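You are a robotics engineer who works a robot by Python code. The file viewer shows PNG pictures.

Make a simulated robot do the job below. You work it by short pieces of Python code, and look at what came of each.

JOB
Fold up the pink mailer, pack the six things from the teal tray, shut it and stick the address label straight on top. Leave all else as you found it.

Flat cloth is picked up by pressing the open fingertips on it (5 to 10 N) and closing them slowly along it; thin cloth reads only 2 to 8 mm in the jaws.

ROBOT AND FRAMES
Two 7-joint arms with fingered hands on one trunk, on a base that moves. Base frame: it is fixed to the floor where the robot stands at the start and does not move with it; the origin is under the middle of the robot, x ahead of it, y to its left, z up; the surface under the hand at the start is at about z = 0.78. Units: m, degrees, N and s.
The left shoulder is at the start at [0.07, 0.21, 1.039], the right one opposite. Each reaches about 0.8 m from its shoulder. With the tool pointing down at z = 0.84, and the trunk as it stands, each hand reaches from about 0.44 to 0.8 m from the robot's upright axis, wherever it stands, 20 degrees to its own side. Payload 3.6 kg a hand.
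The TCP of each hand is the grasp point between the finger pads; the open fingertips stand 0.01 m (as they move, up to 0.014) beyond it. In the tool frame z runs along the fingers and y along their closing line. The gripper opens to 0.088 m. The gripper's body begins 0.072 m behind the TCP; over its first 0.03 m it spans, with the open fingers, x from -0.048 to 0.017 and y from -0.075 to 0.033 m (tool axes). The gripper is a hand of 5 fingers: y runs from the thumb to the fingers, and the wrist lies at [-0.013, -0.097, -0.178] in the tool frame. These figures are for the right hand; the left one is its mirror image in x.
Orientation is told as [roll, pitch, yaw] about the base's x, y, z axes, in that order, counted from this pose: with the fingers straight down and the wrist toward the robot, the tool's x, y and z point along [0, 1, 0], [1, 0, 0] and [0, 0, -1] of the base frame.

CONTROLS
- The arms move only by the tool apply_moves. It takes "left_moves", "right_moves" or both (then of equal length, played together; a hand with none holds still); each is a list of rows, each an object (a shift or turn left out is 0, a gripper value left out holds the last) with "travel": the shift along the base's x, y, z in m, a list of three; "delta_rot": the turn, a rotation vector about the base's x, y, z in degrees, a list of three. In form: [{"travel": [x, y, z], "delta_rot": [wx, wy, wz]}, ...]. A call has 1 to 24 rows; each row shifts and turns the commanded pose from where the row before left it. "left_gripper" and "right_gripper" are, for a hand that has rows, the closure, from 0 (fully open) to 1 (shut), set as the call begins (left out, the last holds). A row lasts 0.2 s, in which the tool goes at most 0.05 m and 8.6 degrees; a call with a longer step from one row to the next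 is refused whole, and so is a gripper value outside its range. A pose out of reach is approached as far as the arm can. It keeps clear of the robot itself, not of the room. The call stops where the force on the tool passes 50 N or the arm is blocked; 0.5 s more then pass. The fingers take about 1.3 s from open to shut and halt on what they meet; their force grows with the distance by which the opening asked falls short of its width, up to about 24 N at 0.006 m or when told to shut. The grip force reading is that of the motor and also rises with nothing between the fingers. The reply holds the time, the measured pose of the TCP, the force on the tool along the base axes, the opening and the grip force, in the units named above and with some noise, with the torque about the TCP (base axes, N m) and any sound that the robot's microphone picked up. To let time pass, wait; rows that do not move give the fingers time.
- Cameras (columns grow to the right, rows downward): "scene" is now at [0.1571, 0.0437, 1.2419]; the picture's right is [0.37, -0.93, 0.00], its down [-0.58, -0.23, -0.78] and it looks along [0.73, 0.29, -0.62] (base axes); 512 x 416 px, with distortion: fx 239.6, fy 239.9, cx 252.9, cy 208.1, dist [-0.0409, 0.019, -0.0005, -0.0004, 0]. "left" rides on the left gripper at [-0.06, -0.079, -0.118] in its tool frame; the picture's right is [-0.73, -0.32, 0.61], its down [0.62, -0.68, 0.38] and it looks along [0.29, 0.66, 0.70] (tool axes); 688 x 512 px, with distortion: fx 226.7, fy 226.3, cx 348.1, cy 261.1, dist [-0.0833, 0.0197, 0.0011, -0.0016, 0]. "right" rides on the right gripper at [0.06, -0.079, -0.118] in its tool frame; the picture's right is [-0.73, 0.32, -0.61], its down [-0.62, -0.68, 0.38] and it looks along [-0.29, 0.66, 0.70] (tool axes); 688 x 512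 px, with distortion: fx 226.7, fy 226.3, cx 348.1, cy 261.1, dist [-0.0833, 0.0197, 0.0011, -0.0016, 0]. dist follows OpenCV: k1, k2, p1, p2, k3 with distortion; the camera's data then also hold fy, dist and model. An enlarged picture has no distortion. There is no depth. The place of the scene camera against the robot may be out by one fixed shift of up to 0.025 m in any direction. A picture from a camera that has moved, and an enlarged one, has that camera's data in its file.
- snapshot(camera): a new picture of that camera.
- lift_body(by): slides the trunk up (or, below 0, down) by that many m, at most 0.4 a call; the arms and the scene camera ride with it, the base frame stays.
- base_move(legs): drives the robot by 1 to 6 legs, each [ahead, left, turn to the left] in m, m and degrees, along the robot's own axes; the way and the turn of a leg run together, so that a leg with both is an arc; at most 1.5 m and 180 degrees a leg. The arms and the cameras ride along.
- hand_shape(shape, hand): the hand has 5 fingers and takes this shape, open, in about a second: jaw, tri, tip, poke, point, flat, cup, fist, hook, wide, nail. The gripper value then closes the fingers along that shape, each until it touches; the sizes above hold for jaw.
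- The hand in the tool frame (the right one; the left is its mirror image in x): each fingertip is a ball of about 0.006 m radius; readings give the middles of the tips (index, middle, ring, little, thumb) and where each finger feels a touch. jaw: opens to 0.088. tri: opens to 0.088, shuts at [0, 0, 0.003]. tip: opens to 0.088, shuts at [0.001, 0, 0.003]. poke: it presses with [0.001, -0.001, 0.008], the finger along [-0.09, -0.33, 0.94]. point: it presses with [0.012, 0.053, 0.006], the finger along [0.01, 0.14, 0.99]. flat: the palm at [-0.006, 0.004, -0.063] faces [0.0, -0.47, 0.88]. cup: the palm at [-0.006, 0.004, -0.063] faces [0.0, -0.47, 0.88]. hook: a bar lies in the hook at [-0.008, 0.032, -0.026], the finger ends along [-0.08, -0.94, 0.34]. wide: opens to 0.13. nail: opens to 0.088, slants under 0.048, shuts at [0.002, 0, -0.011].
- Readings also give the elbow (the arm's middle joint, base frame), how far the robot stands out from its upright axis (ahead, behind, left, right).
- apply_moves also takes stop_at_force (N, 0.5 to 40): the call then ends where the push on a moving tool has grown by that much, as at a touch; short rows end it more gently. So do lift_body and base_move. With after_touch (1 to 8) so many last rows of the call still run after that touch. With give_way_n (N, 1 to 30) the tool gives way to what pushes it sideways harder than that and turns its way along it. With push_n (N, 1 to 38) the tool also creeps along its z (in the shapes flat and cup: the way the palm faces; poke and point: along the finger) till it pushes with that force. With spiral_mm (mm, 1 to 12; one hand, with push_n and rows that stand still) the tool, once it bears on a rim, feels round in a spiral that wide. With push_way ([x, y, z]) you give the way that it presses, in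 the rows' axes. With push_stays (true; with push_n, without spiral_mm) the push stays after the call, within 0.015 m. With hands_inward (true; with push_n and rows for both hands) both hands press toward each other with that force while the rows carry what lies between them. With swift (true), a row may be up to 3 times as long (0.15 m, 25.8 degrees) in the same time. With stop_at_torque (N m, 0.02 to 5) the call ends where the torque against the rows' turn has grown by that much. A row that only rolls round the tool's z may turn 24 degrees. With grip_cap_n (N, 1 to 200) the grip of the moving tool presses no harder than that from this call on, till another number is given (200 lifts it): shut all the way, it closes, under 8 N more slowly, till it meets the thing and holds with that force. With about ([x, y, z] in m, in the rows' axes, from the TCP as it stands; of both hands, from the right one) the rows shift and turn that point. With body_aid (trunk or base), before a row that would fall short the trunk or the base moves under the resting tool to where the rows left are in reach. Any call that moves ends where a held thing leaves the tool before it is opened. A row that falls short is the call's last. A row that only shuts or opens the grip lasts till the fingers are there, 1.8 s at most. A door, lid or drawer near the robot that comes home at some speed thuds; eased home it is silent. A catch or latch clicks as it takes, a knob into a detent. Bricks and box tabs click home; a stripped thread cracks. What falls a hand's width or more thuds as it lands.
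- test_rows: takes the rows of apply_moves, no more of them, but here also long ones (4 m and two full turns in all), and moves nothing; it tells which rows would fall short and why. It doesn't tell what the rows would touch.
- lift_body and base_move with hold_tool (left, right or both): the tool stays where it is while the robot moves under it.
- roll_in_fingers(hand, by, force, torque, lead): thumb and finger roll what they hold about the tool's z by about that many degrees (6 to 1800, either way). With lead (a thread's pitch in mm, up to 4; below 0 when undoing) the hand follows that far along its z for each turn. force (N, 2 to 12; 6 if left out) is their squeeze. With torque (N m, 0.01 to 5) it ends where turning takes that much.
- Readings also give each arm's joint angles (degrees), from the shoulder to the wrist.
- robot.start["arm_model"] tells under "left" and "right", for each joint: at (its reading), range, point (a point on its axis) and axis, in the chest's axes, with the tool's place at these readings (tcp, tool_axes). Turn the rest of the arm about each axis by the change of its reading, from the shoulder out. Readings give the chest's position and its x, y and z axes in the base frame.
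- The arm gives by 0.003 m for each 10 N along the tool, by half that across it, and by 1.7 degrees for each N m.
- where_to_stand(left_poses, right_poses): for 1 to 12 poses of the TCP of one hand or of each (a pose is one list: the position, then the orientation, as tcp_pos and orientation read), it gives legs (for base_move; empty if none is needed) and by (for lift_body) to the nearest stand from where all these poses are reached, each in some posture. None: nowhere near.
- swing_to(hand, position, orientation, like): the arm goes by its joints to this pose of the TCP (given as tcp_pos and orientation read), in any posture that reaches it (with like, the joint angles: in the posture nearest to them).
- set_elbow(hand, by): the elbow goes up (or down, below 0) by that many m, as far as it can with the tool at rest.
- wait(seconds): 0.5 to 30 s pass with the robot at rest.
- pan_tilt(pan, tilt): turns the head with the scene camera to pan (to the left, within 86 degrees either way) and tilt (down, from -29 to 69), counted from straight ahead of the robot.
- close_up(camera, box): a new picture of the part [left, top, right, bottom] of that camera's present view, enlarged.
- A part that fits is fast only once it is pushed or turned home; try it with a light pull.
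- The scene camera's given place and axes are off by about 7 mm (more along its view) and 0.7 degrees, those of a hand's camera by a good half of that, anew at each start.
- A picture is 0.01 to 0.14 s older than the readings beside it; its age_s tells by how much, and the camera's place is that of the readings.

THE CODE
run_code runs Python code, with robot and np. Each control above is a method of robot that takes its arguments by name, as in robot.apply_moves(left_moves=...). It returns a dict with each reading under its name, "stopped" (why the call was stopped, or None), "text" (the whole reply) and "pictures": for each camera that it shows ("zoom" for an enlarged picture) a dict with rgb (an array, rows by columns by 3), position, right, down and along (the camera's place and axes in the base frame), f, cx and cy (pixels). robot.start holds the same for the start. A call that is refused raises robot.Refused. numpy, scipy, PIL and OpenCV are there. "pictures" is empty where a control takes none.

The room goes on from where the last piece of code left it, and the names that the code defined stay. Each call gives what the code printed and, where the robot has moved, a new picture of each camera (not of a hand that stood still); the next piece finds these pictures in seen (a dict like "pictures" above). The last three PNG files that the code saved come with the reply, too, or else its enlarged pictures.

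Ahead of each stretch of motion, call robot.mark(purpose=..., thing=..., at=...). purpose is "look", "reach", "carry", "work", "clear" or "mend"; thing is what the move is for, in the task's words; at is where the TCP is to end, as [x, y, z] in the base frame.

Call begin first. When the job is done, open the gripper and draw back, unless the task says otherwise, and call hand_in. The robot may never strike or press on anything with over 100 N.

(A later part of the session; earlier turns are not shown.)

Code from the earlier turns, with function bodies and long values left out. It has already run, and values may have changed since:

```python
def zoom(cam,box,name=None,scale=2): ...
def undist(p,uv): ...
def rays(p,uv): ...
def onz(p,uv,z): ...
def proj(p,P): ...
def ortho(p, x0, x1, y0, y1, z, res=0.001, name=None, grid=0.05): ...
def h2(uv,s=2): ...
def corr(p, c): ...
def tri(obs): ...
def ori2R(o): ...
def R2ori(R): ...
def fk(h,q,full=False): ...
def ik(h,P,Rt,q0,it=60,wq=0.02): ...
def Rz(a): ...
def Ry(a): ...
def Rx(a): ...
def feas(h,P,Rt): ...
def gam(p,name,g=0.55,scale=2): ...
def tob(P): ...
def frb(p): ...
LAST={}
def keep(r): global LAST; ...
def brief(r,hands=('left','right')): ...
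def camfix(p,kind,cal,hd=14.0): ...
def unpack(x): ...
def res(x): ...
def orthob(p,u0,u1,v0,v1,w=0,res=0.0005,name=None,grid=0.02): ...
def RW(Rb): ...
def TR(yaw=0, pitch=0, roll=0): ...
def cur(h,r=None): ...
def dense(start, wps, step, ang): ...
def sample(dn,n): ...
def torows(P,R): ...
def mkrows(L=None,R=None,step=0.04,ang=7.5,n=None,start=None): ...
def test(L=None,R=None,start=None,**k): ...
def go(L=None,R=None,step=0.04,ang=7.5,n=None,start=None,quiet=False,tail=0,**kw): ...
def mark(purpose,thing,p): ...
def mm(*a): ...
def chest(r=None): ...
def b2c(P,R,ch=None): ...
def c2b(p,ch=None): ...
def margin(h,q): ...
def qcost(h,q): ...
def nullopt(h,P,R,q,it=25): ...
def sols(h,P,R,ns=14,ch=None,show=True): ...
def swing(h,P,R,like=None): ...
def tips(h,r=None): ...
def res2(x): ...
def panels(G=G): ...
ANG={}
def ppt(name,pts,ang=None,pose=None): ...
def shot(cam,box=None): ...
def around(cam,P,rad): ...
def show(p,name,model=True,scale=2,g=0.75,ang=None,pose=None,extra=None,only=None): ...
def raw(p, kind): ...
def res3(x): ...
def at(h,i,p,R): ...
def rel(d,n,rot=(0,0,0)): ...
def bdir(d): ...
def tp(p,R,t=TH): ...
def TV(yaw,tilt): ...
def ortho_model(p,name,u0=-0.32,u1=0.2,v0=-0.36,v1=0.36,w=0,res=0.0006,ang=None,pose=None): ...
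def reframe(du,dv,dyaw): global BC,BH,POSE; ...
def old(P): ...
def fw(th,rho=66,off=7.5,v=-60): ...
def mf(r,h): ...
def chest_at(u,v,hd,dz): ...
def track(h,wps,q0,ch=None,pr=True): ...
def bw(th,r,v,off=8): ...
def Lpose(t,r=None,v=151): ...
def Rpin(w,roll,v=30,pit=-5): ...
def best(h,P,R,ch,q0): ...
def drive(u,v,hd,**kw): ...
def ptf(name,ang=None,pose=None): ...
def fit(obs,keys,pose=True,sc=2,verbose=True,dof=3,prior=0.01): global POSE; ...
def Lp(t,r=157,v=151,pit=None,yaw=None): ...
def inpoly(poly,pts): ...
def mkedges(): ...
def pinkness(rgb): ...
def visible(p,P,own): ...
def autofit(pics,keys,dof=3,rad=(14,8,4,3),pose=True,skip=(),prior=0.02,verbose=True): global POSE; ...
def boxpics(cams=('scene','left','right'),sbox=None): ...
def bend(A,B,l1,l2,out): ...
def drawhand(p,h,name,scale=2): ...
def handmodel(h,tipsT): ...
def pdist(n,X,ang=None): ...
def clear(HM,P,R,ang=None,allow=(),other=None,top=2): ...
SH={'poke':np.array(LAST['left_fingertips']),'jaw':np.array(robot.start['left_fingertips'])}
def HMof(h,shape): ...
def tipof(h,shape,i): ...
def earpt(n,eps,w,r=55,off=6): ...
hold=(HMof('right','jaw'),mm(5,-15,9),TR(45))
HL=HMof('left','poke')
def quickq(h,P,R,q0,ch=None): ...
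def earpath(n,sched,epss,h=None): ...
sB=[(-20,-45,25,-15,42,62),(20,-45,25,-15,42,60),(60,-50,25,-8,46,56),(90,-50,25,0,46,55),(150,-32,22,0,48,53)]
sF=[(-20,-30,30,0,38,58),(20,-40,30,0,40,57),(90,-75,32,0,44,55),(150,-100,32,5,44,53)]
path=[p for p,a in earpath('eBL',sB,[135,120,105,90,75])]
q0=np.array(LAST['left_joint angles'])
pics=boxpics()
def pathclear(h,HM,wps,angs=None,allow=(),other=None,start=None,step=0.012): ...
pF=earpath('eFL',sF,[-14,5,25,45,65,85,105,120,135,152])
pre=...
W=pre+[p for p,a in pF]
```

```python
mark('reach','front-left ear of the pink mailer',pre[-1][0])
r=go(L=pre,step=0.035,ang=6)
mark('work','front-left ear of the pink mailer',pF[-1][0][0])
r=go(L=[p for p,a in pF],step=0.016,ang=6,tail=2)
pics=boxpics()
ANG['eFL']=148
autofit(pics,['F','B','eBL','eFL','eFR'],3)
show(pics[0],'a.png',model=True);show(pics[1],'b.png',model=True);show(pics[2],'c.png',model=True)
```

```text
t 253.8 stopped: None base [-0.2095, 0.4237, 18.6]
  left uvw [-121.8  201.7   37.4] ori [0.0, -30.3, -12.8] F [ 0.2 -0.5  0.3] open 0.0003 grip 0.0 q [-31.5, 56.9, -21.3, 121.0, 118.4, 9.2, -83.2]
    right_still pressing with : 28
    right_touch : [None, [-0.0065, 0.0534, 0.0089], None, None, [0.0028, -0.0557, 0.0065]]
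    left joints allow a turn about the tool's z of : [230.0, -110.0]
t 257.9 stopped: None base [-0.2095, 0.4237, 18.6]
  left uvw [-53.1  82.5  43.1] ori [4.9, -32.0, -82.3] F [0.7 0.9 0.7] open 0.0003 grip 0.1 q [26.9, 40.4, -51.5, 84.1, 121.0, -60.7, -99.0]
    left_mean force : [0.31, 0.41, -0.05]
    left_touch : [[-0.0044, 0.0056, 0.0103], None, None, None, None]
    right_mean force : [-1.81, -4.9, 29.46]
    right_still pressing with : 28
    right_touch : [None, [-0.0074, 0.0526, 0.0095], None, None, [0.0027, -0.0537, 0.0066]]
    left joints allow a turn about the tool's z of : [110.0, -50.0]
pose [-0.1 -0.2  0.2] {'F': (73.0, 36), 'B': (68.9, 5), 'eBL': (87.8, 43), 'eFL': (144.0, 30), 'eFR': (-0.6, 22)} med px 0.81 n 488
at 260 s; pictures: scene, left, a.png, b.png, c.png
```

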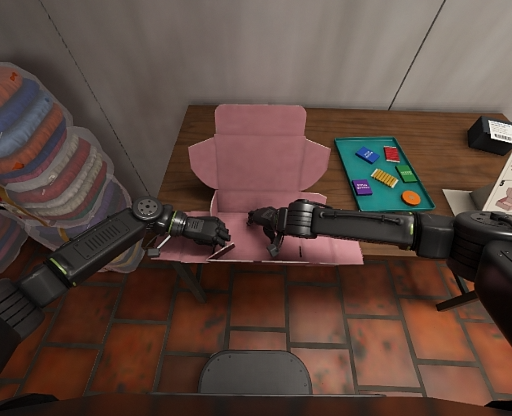

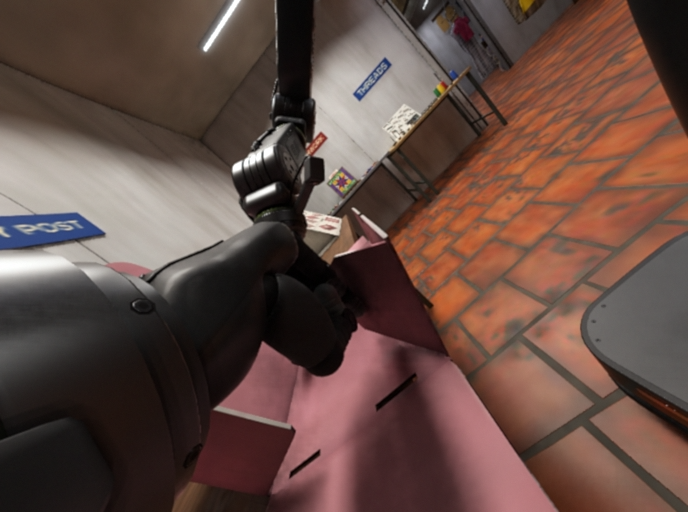

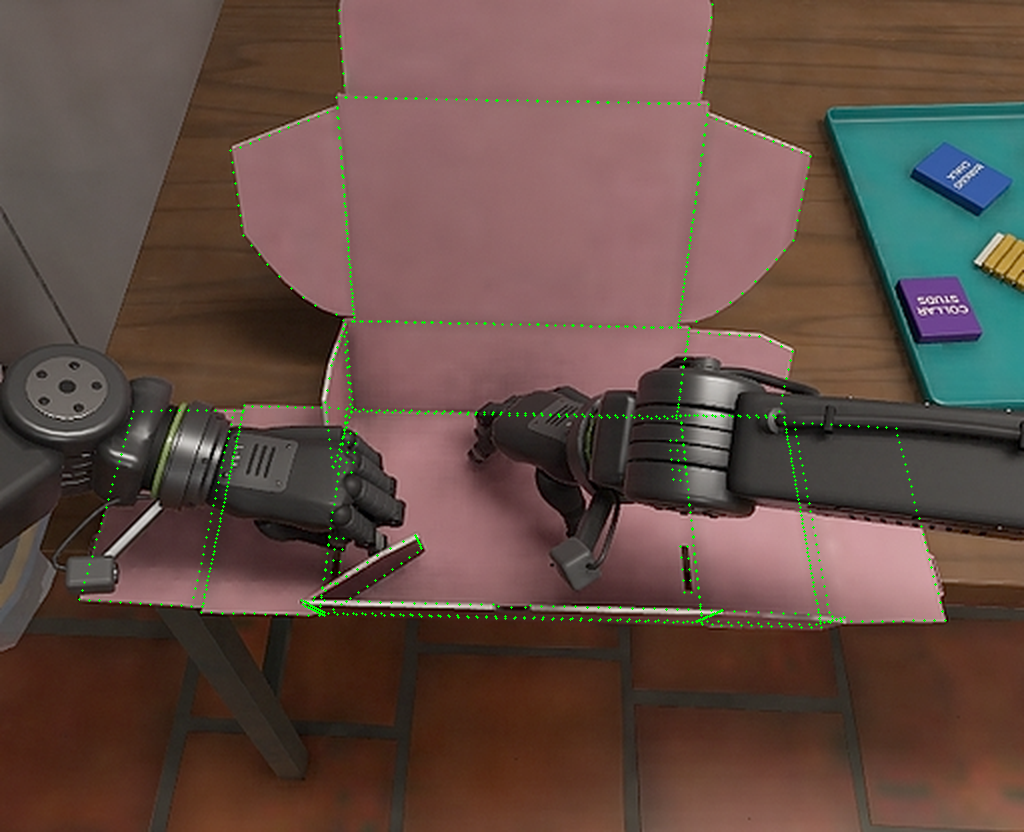

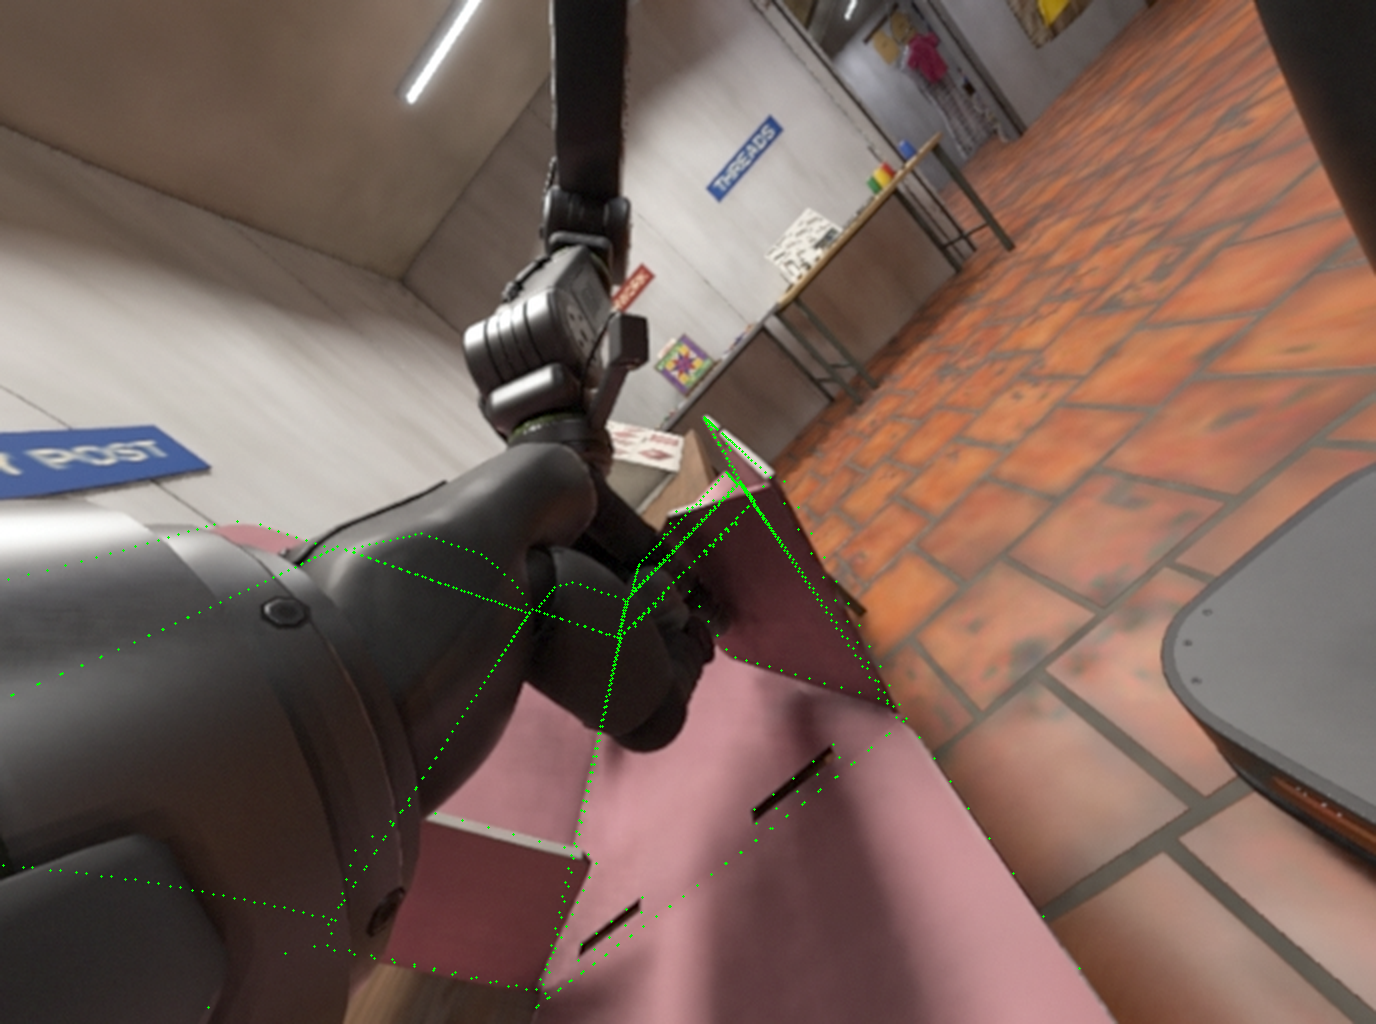

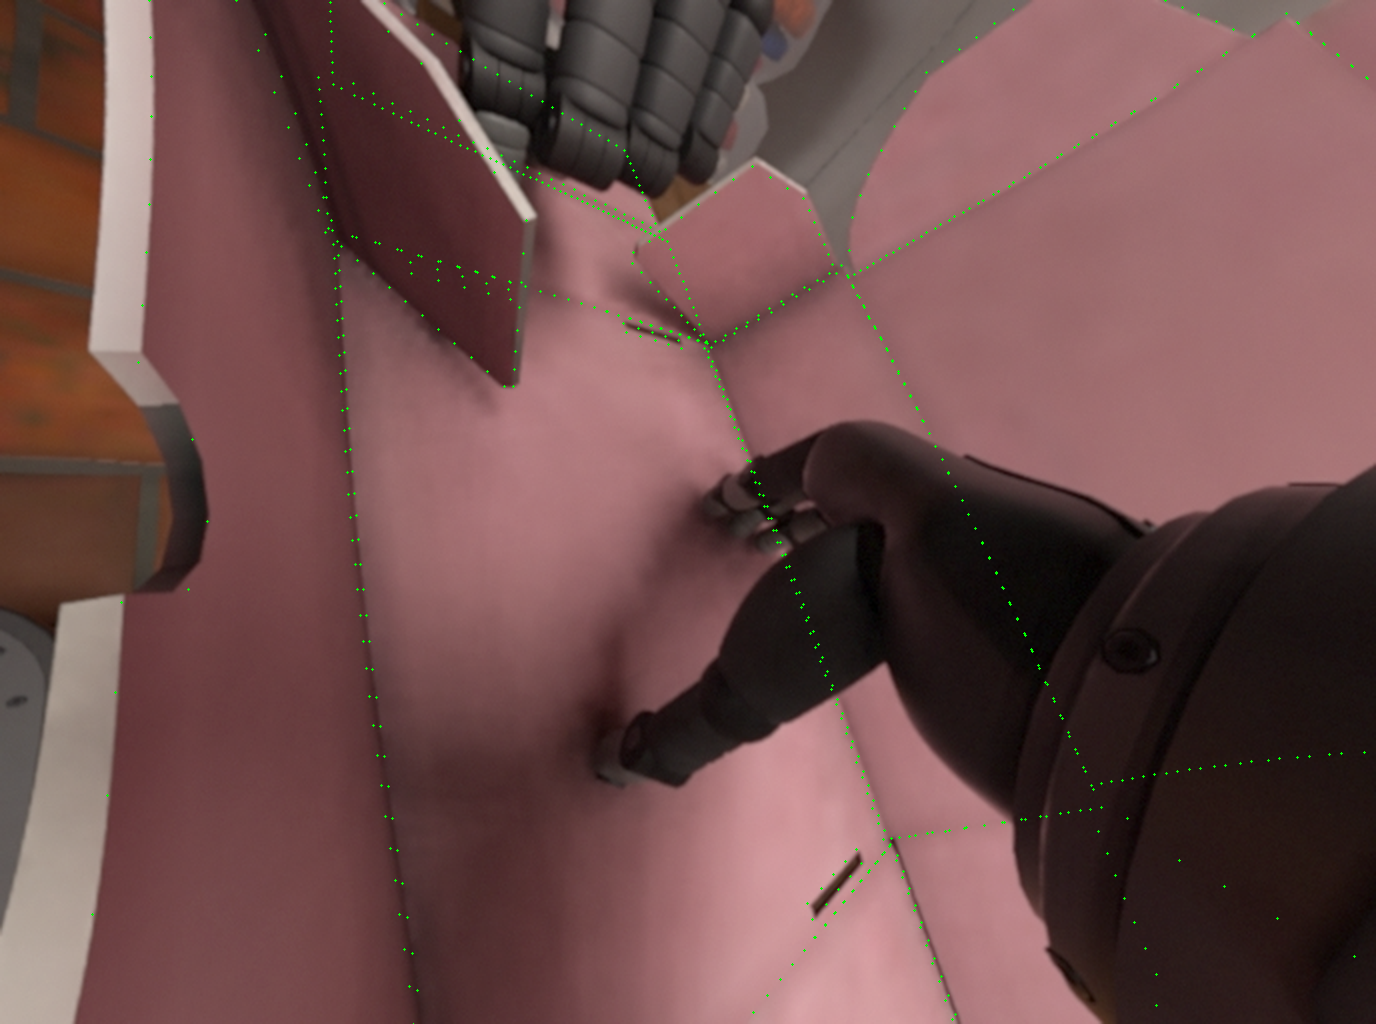

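```python
POSE=np.zeros(3)
P,R=cur('left')
P1=P+mm(-7.2,-3.5,0)
mark('work','front-left ear of the pink mailer',P1)
r=go(L=[(P1,R)],n=2,tail=1)
pics=boxpics()
ANG['eFL']=150
autofit(pics,['F','B','eBL','eFL','eFR'],3)
```

```text
t 261.6 stopped: None base [-0.2095, 0.4237, 18.6]
  left uvw [-60.6  80.2  42.4] ori [4.9, -32.0, -82.3] F [1.6 1.6 0.9] open 0.0003 grip 0.0 q [26.0, 40.9, -51.6, 85.8, 120.5, -59.7, -98.5]
    left_touch : [[-0.0046, -0.0048, 0.0071], None, None, None, None]
    right_still pressing with : 28
    right_touch : [None, [-0.0072, 0.0529, 0.0095], None, None, [0.0032, -0.0542, 0.0063]]
    left joints allow a turn about the tool's z of : [120.0, -50.0]
pose [-0.1 -0.4  0.2] {'F': (68.6, 25), 'B': (68.7, 5), 'eBL': (87.3, 47), 'eFL': (146.8, 32), 'eFR': (-0.6, 0)} med px 0.88 n 451
at 264 s; pictures: scene, left, 307_zoom.png
```

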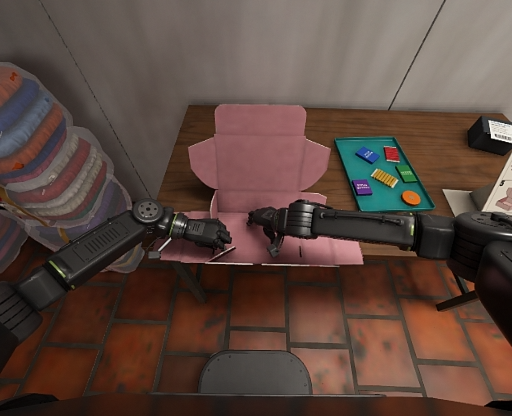

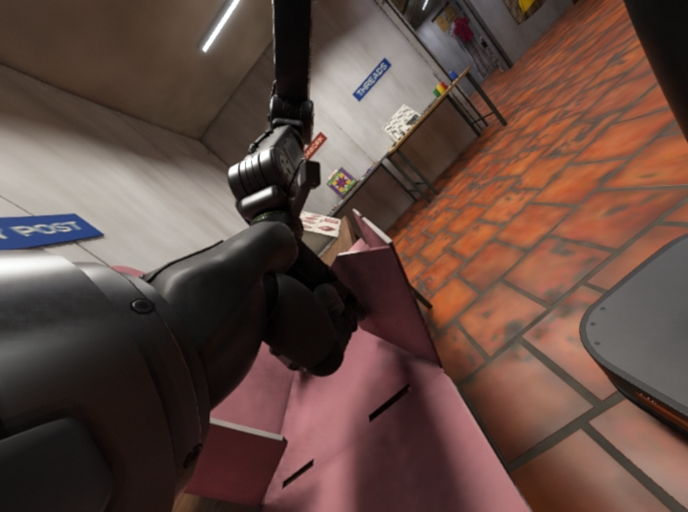

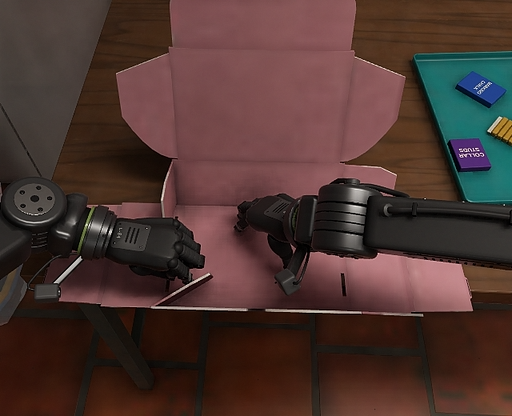

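```python
POSE=np.zeros(3);ANG.update(F=79,B=69,eFL=85,eBL=87)
JS=np.array([[-.005,.006,.003],[.009,.006,.003],[.023,.006,0],[.036,.008,-.01],[0,-.007,.003]])
print(SH['jaw'])
def jawtips(h,g):
    T=SH['jaw']*(1-g)+JS*g;T=T+np.array([0,0,0.004*4*g*(1-g)]);return T*([1,1,1] if h=='left' else [-1,1,1])
_HJ={}
def HJ(h,g=0):
    k=(h,round(g,2))
    if k not in _HJ:_HJ[k]=handmodel(h,jawtips(h,g))
    return _HJ[k]
def sidepose(S,o,s,i,yaw,pit,u,r_,g=0,roll=0,h=None,gap=0,extra={}):
    h=h or ('left' if S=='L' else 'right');sg=1 if S=='L' else -1
    a=dict(ANG);a.update({'o'+S:o,'s'+S:s,'i'+S:i});a.update(extra);R=TR(sg*yaw,pit,sg*roll);t=jawtips(h,g)[1]
    Sx,Rr,Nm=HJ(h,g);sel=np.isin(Nm,['f0','f1','f2','f3','t0','t1','t2','t3'])
    for off in np.arange(60,-1,-0.5):
        p=ppt('i'+S,[(u,sg*(211+r_),-2.8-off)],a)[0];P=p-R@t
        if (pdist('i'+S,P*1000+Sx[sel]@R.T,a)-Rr[sel]).min()<=gap:break
    return P,R,a,off
#      o  s  i  yaw pit  u  r
sch=[(0,0,0,-30,38,-60,58),(15,8,7,-35,38,-60,58),(35,10,9,-45,38,-55,56),(55,10,9,-60,38,-35,55),(75,10,9,-75,38,-15,55),(88,12,11,-85,38,-3,55),(91,25,20,-90,36,0,55),(91,45,30,-90,32,0,55)]
SP=[sidepose('L',*s_) for s_ in sch]
for s_,(P,R,a,off) in zip(sch,SP):
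    Sx,Rr,Nm=HJ('left');X=P*1000+Sx@R.T;tab=np.where(X[:,0]>-42,X[:,2]+2.7,np.where(X[:,2]<-2.7,-42-X[:,0],np.hypot(X[:,2]+2.7,-42-X[:,0])))-Rr
    print(s_[:3],(P*1000).round(0),'off',off,'tip',((P+R@jawtips('left',0)[1])*1000).round(0),'thumb',((P+R@jawtips('left',0)[4])*1000).round(0),clear(HJ('left'),P,R,a,other=hold,top=3),'table',tab.min().round(0))
for k in (0,3,7): sols('left',SP[k][0],SP[k][1]);print()
```

```text
[[-0.0044  0.0497  0.0022]
 [ 0.0089  0.0505  0.0021]
 [ 0.023   0.0504 -0.0001]
 [ 0.0361  0.0484 -0.0168]
 [-0.0004 -0.0503  0.0006]]
(0, 0, 0) [-100.  282.  -70.] off 38.0 tip [-60. 269. -41.] thumb [-134.  301. -102.] [(0, 'f1', 'iL'), (53, 'f0', 'sL'), (60, 'f0', 'oL')] table 6.0
(15, 8, 7) [-99. 287.  -1.] off 24.0 tip [-60. 271.  29.] thumb [-131.  309.  -32.] [(0, 'f1', 'iL'), (45, 't0', 'sL'), (52, 't0', 'oL')] table 29.0
(35, 10, 9) [-90. 262.  56.] off 13.0 tip [-55. 239.  85.] thumb [-118.  290.   24.] [(0, 'f1', 'iL'), (43, 't0', 'sL'), (50, 't0', 'oL')] table 75.0
(55, 10, 9) [-63. 232.  89.] off 11.5 tip [-35. 201. 118.] thumb [-83. 266.  57.] [(0, 't0', 'iL'), (46, 't0', 'sL'), (53, 't0', 'oL')] table 67.0
(75, 10, 9) [-34. 190. 107.] off 8.5 tip [-15. 153. 137.] thumb [-45. 228.  76.] [(0, 't0', 'iL'), (48, 't0', 'sL'), (55, 't0', 'oL')] table 72.0
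(88, 12, 11) [-15. 155. 108.] off 6.5 tip [ -3. 115. 138.] thumb [-19. 195.  77.] [(0, 't0', 'iL'), (48, 't0', 'sL'), (54, 't2', 'eBL')] table 73.0
(91, 25, 20) [ -9. 129.  99.] off 6.0 tip [  0.  87. 127.] thumb [ -9. 170.  69.] [(0, 't1', 'iL'), (33, 't4', 'eFL'), (37, 't4', 'oL')] table 65.0
(91, 45, 30) [ -9. 112.  77.] off 6.0 tip [  0.  68. 102.] thumb [ -9. 154.  50.] [(0, 't0', 'iL'), (17, 't4', 'eFL'), (21, 't4', 'oL')] table 46.0
    left [ -5.  56. -53.  80.  43.  38.   2.] min margin 43.0 elbow [-405.  443.  255.]
    left [ -23.   21.    9.   80.  124.  -43. -115.] min margin 38.0 elbow [-488.  311.  171.]
    left [  26.   60. -101.   80. -107.  -53.  168.] min margin 4.0 elbow [-332.  454.  284.]

    left [  7.  72. -47. 101.  -7.  34.  55.] min margin 43.0 elbow [-371.  486.  334.]
    left [-15.  49.  -5. 101. 126. -48. -91.] min margin 33.0 elbow [-427.  431.  242.]

    left [ 50.  48. -80.  81. -32.  51.  76.] min margin 30.0 elbow [-228.  413.  305.]
    left [ 36.  44. -57.  81. 129. -59. -94.] min margin 22.0 elbow [-253.  400.  263.]
    left [  85.   39. -138.   81. -156.  -49. -140.] min margin 8.0 elbow [-158.  383.  401.]
at 264 s; pictures: none, as the robot has not moved
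```

```python
qn=np.array([-20,35,0,85,124,-48,-105.])
for yaw in (-30,-45,-60,-70):
    for pit in (35,42,50):
        P,R,a,off=sidepose('L',0,0,0,yaw,pit,-64,60)
        q=quickq('left',P,R,qn)
        Sx,Rr,Nm=HJ('left');X=P*1000+Sx@R.T;tab=np.where(X[:,0]>-42,X[:,2]+2.7,np.where(X[:,2]<-2.7,-42-X[:,0],np.hypot(X[:,2]+2.7,-42-X[:,0])))-Rr
        d=pdist('iL',X,a)-Rr
        print(yaw,pit,'off',off,'contact',X[d.argmin()].round(0),Nm[d.argmin()],'table',tab.min().round(0),Nm[tab.argmin()],None if q is None else (q.round(0),margin('left',q).min().round(0)))
pl=shot('scene',[120,190,260,300]);show(pl,'a.png',extra=[mm(-42,v,-2.7) for v in range(100,340,20)])
```

```text
-30 35 off 37.0 contact [-83. 281.  -7.] f1 table 10.0 t2 (array([ -25.,   23.,    8.,   84.,  121.,  -40., -111.]), np.float64(41.0))
-30 42 off 30.5 contact [-82. 280.  -7.] f1 table 10.0 t2 (array([ -23.,   18.,   12.,   78.,  126.,  -48., -119.]), np.float64(33.0))
-30 50 off 25.5 contact [-81. 280.  -8.] f1 table 10.0 t2 (array([ -18.,   15.,   15.,   69.,  132.,  -59., -128.]), np.float64(22.0))
-45 35 off 39.5 contact [-80. 285.  -9.] f1 table 6.0 t3 (array([ -17.,   32.,    1.,   73.,  125.,  -54., -115.]), np.float64(27.0))
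-45 42 off 34.0 contact [-82. 288.  -7.] f1 table 7.0 t3 (array([ -14.,   28.,    4.,   65.,  130.,  -62., -122.]), np.float64(19.0))
-45 50 off 27.5 contact [-82. 287.  -7.] f1 table 7.0 t2 (array([  -9.,   27.,    1.,   55.,  138.,  -70., -130.]), np.float64(11.0))
-60 35 off 40.0 contact [-75. 289. -10.] f1 table -1.0 t3 (array([  -3.,   40.,  -13.,   58.,  131.,  -67., -121.]), np.float64(14.0))
-60 42 off 35.5 contact [-77. 292.  -8.] f1 table -0.0 t3 (array([   2.,   38.,  -18.,   48.,  140.,  -74., -129.]), np.float64(7.0))
-60 50 off 28.5 contact [-77. 291.  -8.] f1 table 0.0 t3 None
-70 35 off 39.5 contact [-72. 290.  -9.] f1 table -5.0 t3 (array([  11.,   43.,  -31.,   45.,  138.,  -76., -128.]), np.float64(5.0))
-70 42 off 33.5 contact [-73. 294.  -6.] f1 table -5.0 t3 None
-70 50 off 27.0 contact [-71. 289.  -9.] f1 table -4.0 t3 None
at 266 s; pictures: a.png
```

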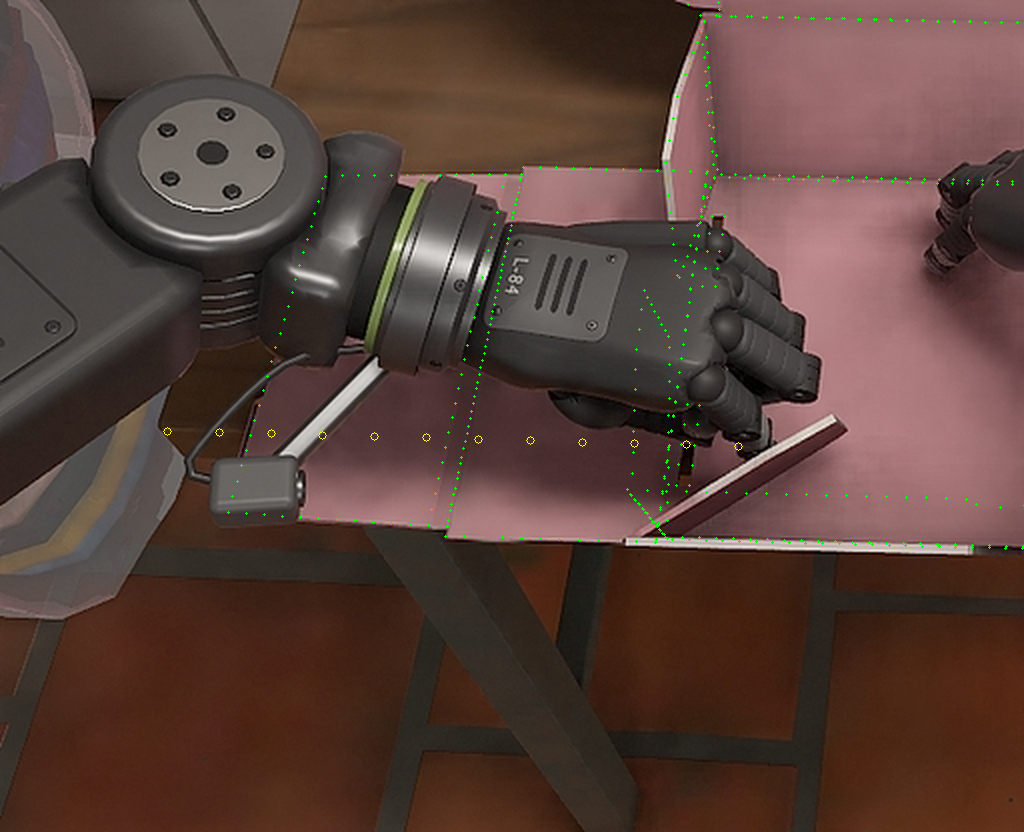

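```python
sch=[(0,0,0,-35,47,-64,58),(15,8,7,-38,47,-63,58),(35,10,9,-47,45,-56,56),(55,10,9,-62,42,-36,55),(75,10,9,-76,39,-15,55),(88,12,11,-86,37,-3,55)]
SP=[sidepose('L',*s_) for s_ in sch]
P0,R0=SP[0][:2]
back=[p for p,a in earpath('eFL',sF,[135,118,100,82])]
out=back+[(mm(-32,185,52),TR(-62,33,0)),(mm(-75,260,55),TR(-48,38,0)),(mm(-135,305,20),TR(-40,44,0)),(P0+mm(-40,22,22),R0)]
print(P0*1000)
print(pathclear('left',HL,out[4:],start=out[3],other=hold))
print(clear(HJ('left'),*out[-1]))
test(L=out+[(P0+mm(-18,10,-4),R0)]+[s_[:2] for s_ in SP])
mark('clear','front-left ear of the pink mailer',out[4][0])
r=go(L=[(p,R,0.5) for p,R in out[:4]]+out[4:],step=0.04,ang=7)
mark('reach','left side wall of the pink mailer',P0)
r=keep(robot.hand_shape(shape='jaw',hand='left'));brief(r)
pics=boxpics()
autofit(pics,['F','B','eBL','eFL','eFR'],3)
show(pics[0],'a.png',model=True);show(pics[1],'b.png',model=True,extra=[mm(-42,v,-2.7) for v in range(100,340,20)])
```

```text
[-98.57526675 282.34496857 -65.80116538]
[((3, 't0', 'eFL'), (np.float64(-35.0), np.float64(145.0), np.float64(44.0))), ((14, 't0', 'eFL'), (np.float64(-34.0), np.float64(156.0), np.float64(46.0))), ((26, 't0', 'eFL'), (np.float64(-33.0), np.float64(168.0), np.float64(48.0)))]
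[(21, 't2', 'iL'), (70, 't0', 'sL')]
every row is in reach
left fingertips at the last pose, as now bent (base frame): [[0.166, 0.719, 0.89], [0.168, 0.742, 0.922], [0.178, 0.753, 0.926], [0.186, 0.76, 0.929], [0.157, 0.735, 0.919]]
t 271.0 stopped: None base [-0.2095, 0.4237, 18.6]
  left uvw [-139.6  302.9  -41.5] ori [0.2, -47.1, -18.0] F [ 0.9  0.6 -0.1] open 0.0003 grip 0.1 q [-27.9, 25.8, 10.3, 77.5, 140.4, -57.0, -126.8]
    right_still pressing with : 28
    right_touch : [None, [-0.0069, 0.0521, 0.0093], None, None, [0.003, -0.0546, 0.0058]]
    left joints allow a turn about the tool's z of : [100.0, -110.0]
t 272.2 stopped: None base [-0.2095, 0.4237, 18.6]
  left uvw [-139.5  302.6  -41.5] ori [0.0, -47.2, -18.0] F [ 0.4 -0.4  0.3] open 0.079 grip 0.0 q [-28.0, 25.8, 10.2, 77.6, 140.3, -56.8, -126.7]
  right uvw [  6.3 -12.7   8.2] ori [-0.5, -1.7, 62.2] F [-2.2 -3.  28.1] open 0.0792 grip 0.0 q [55.7, 30.8, -94.7, 96.1, 30.0, -40.6, 43.4]
    right_still pressing with : 28
    right_touch : [None, [-0.0066, 0.0514, 0.0087], None, None, [0.0032, -0.0554, 0.0057]]
pose [-0.4  0.2  0.1] {'F': (68.8, 25), 'B': (68.8, 2), 'eBL': (87.4, 45), 'eFL': (87.2, 16), 'eFR': (0.9, 32)} med px 0.65 n 527
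at 274 s; pictures: scene, left, a.png, b.png
```

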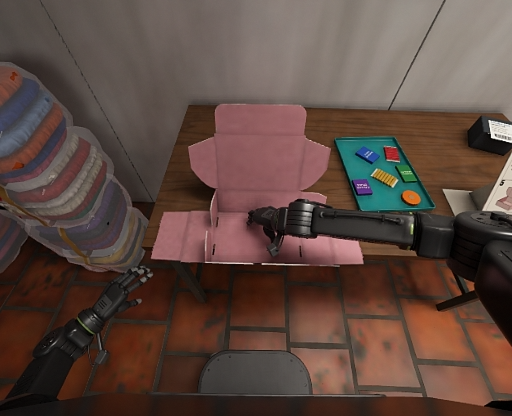

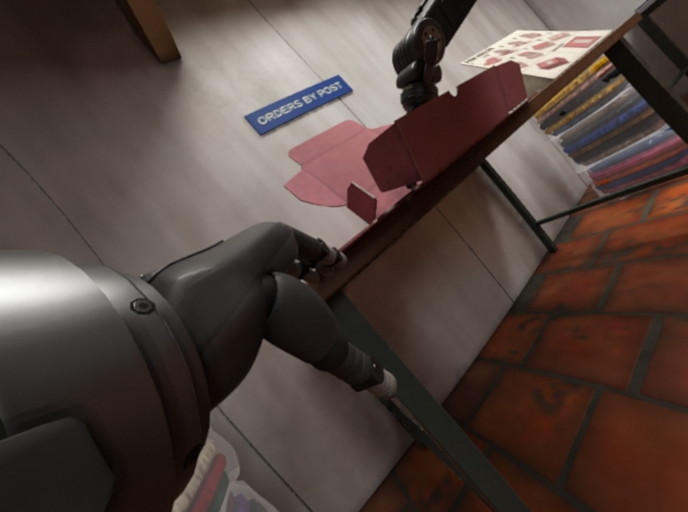

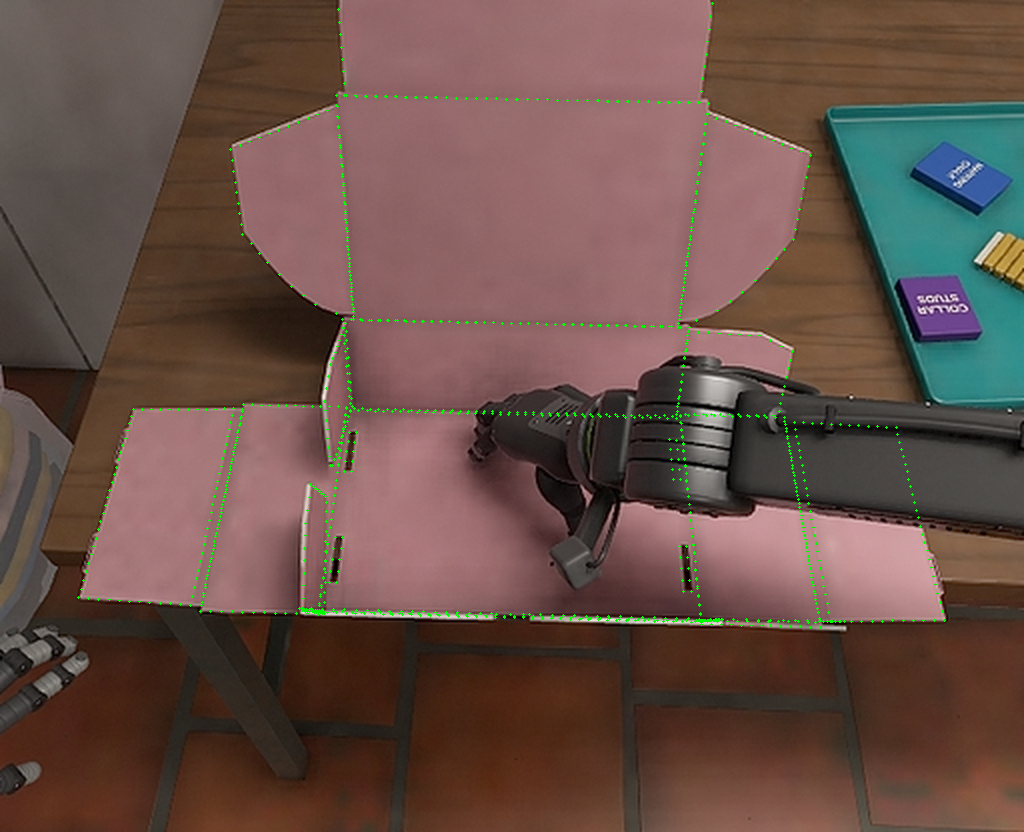

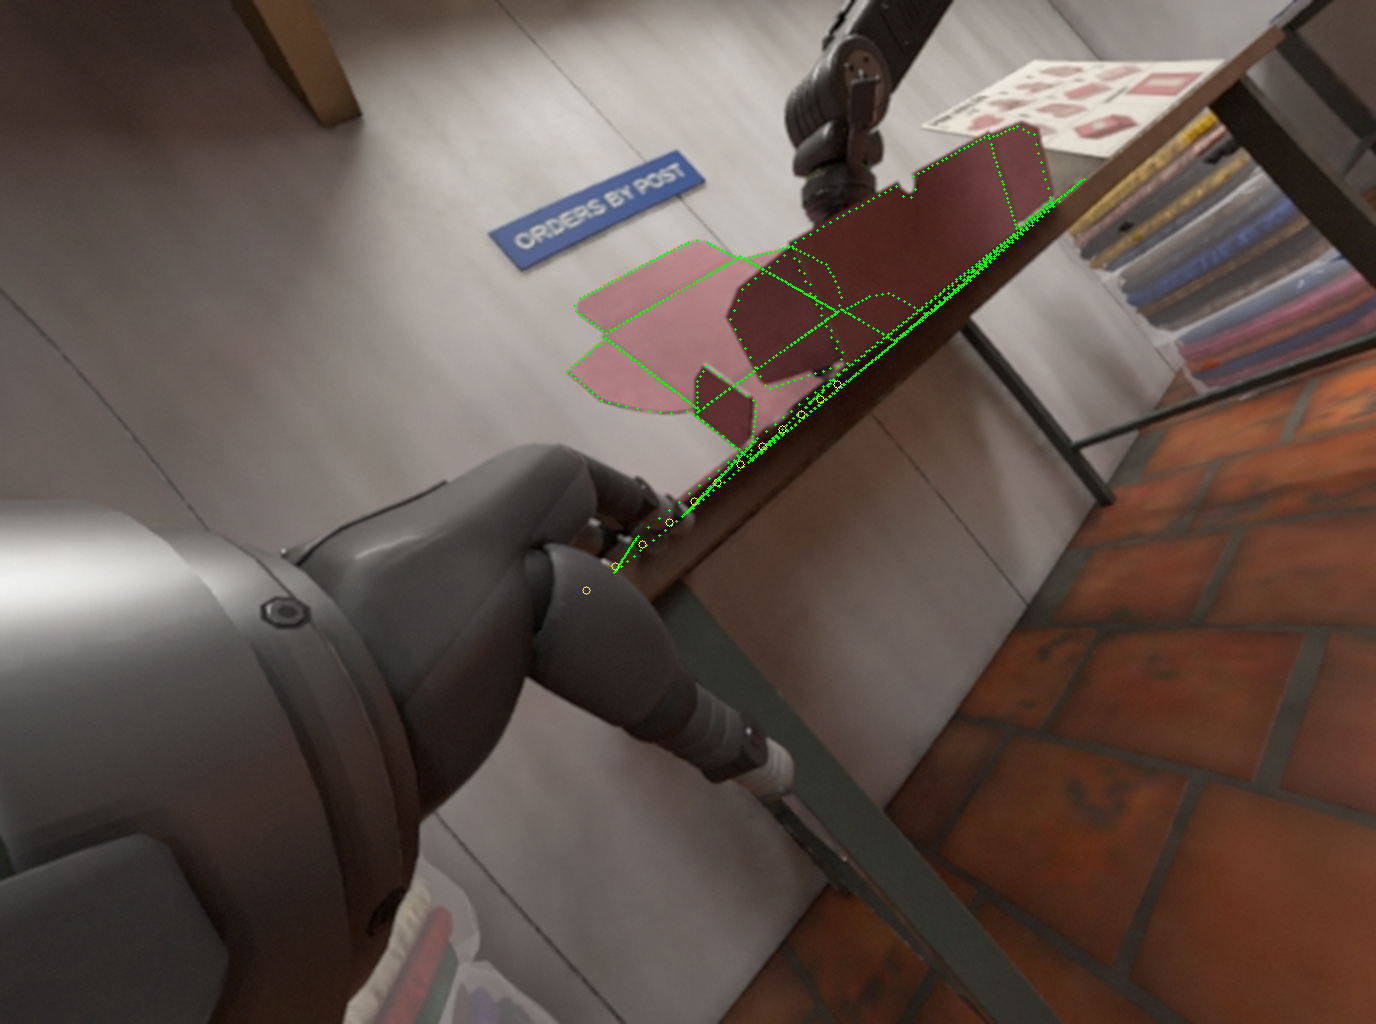

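```python
POSE=np.zeros(3)
SP=[sidepose('L',*s_) for s_ in sch]
P0,R0=SP[0][:2]
mark('reach','left side wall of the pink mailer',P0)
W=[(P0+mm(-20,11,-1),R0),(P0,R0,0.8),(SP[1][0],SP[1][1],0.7)]
r=go(L=W,step=0.02,ang=6,tail=1)
pics=boxpics()
ANG.update(oL=15,sL=8,iL=7)
autofit(pics,['oL','sL','iL'],3)
show(pics[0],'a.png',model=True);show(pics[1],'b.png',model=True)
```

```text
t 277.2 stopped: None base [-0.2095, 0.4237, 18.6]
  left uvw [-96.  284.5  -3.5] ori [0.0, -46.7, -20.4] F [ 0.1  0.7 -0.6] open 0.082 grip 0.0 q [-25.9, 30.5, 6.1, 86.5, 138.9, -48.4, -118.8]
    left_touch : [None, [0.005, 0.0597, -0.0242], None, None, None]
    right_still pressing with : 28
    right_touch : [None, [-0.007, 0.0528, 0.0097], None, None, [0.0028, -0.0548, 0.0054]]
    left joints allow a turn about the tool's z of : [130.0, -100.0]
pose [-0.3  0.1  0.2] {'oL': (15.8, 24), 'sL': (10.9, 2), 'iL': (3.4, 72)} med px 0.75 n 542
at 279 s; pictures: scene, left, a.png, b.png
```

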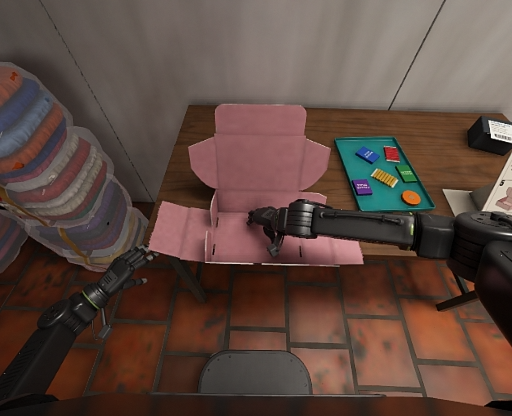

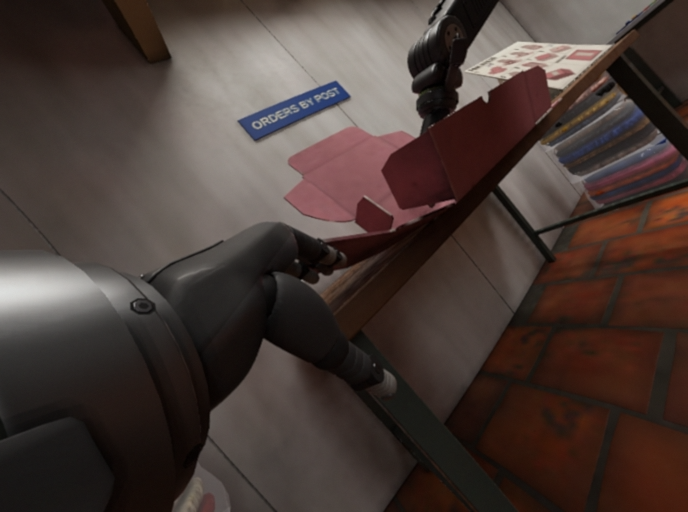

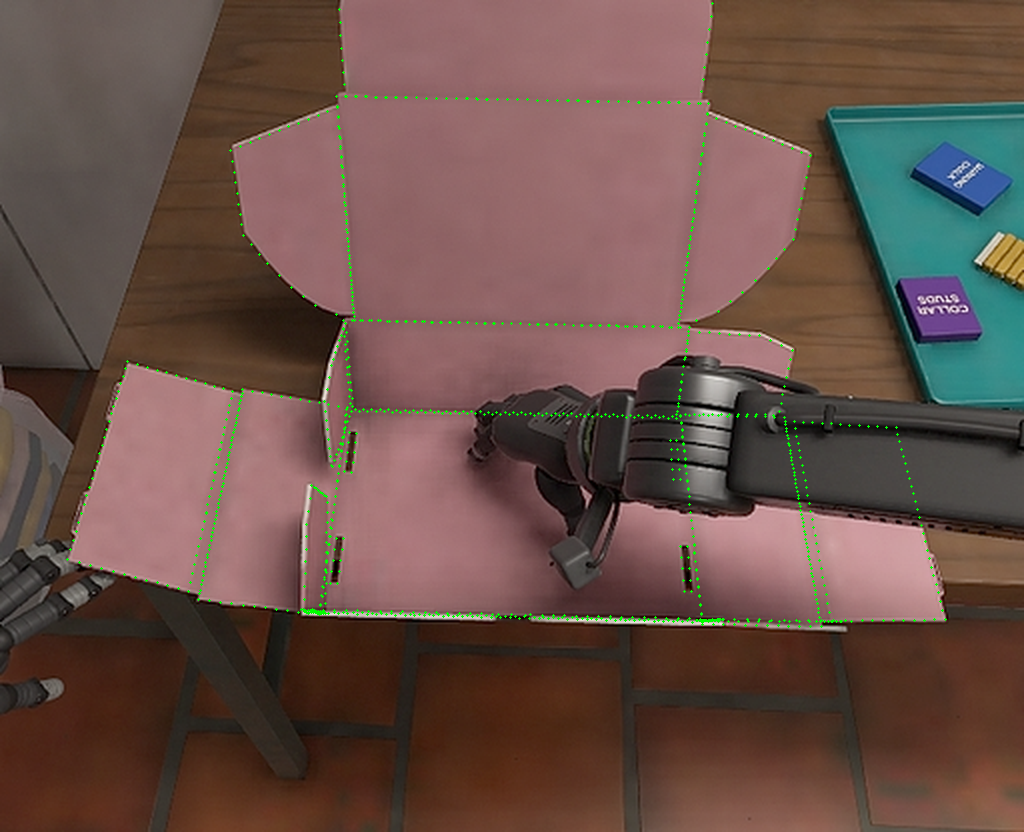

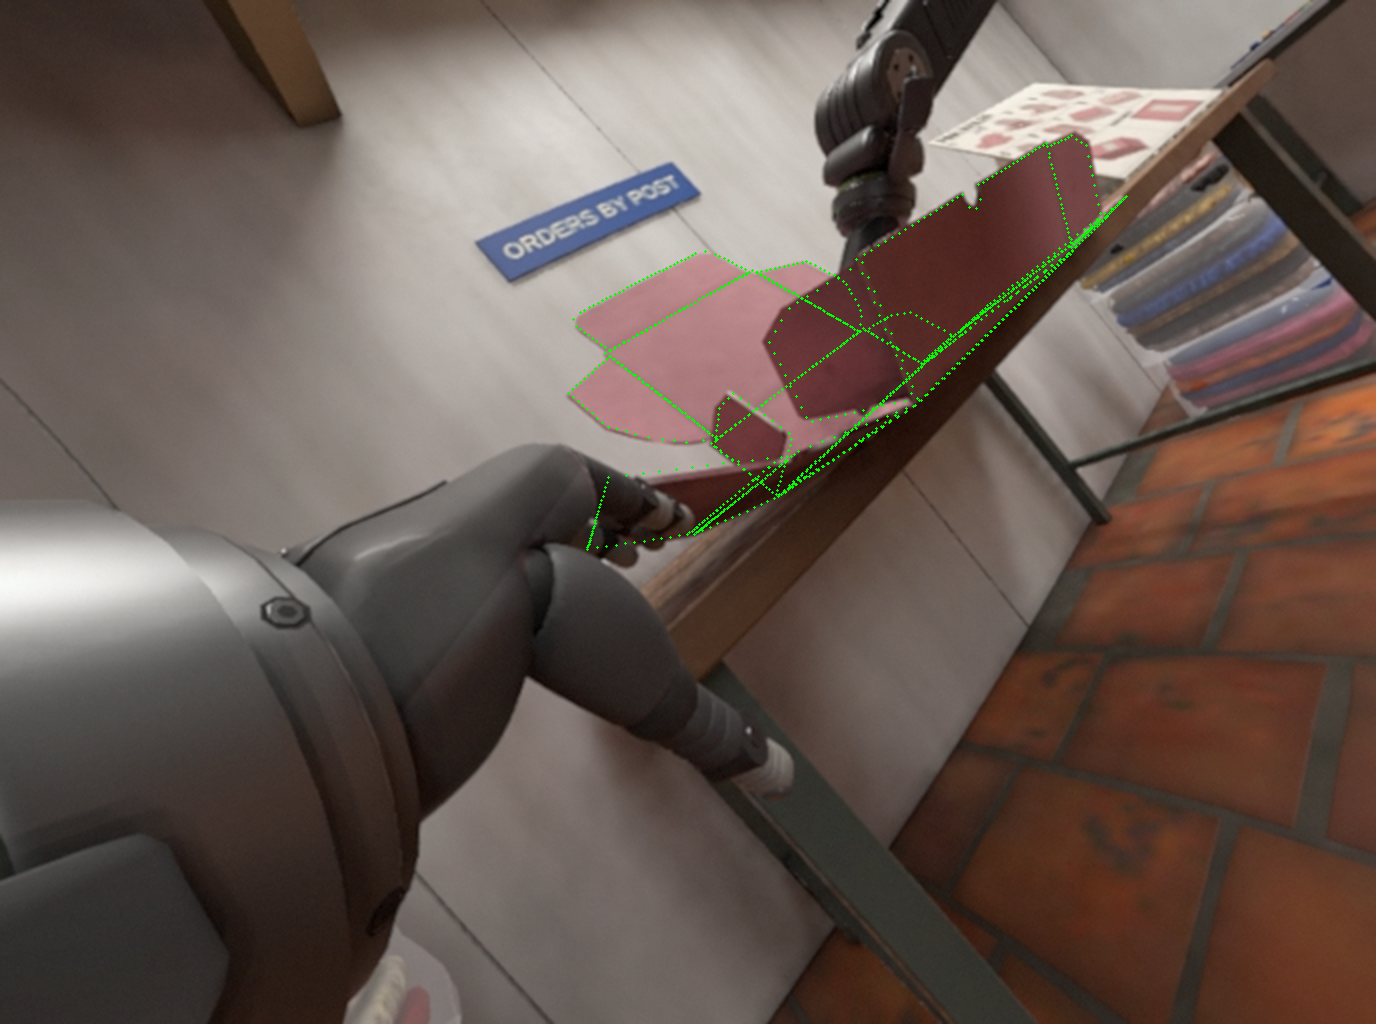

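```python
POSE=np.zeros(3)
sch2=[(25,9,8,-42,46,-58,56),(35,10,9,-48,45,-50,55),(45,10,9,-55,43,-42,55),(55,10,9,-62,42,-33,55),(65,10,9,-69,40,-24,55),(75,10,9,-76,39,-15,55),(88,14,12,-86,37,-3,55)]
SP=[sidepose('L',*s_) for s_ in sch2]
mark('work','left side wall of the pink mailer',SP[-1][0])
r=go(L=[s_[:2] for s_ in SP],step=0.02,ang=6,tail=2)
pics=boxpics()
ANG.update(oL=88,sL=14,iL=12)
autofit(pics,['oL','sL','iL','F','B','eFL','eBL'],3)
show(pics[0],'a.png',model=True);show(pics[1],'b.png',model=True);show(pics[2],'c.png',model=True)
```

```text
t 283.1 stopped: None base [-0.2095, 0.4237, 18.6]
  left uvw [-13.9 153.2 106.6] ori [0.1, -36.9, -68.9] F [0.3 1.3 1.5] open 0.0879 grip 0.1 q [19.8, 42.0, -28.6, 84.9, 119.9, -69.7, -88.0]
    left_mean force : [-0.54, 1.01, 0.17]
    left_touch : [None, [0.0062, 0.0517, 0.0111], None, None, None]
    right_mean force : [-0.6, -4.82, 29.52]
    right_still pressing with : 28
    right_touch : [None, [-0.0072, 0.0518, 0.0091], None, None, [0.0045, -0.0538, 0.0062]]
    left joints allow a turn about the tool's z of : [90.0, -50.0]
pose [ 0.2  0.5 -0.1] {'oL': (92.1, 24), 'sL': (30.0, 1), 'iL': (-15.2, 47), 'F': (67.7, 48), 'B': (68.2, 4), 'eFL': (83.0, 16), 'eBL': (91.9, 24)} med px 0.6 n 424
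at 285 s; pictures: scene, left, a.png, b.png, c.png
```

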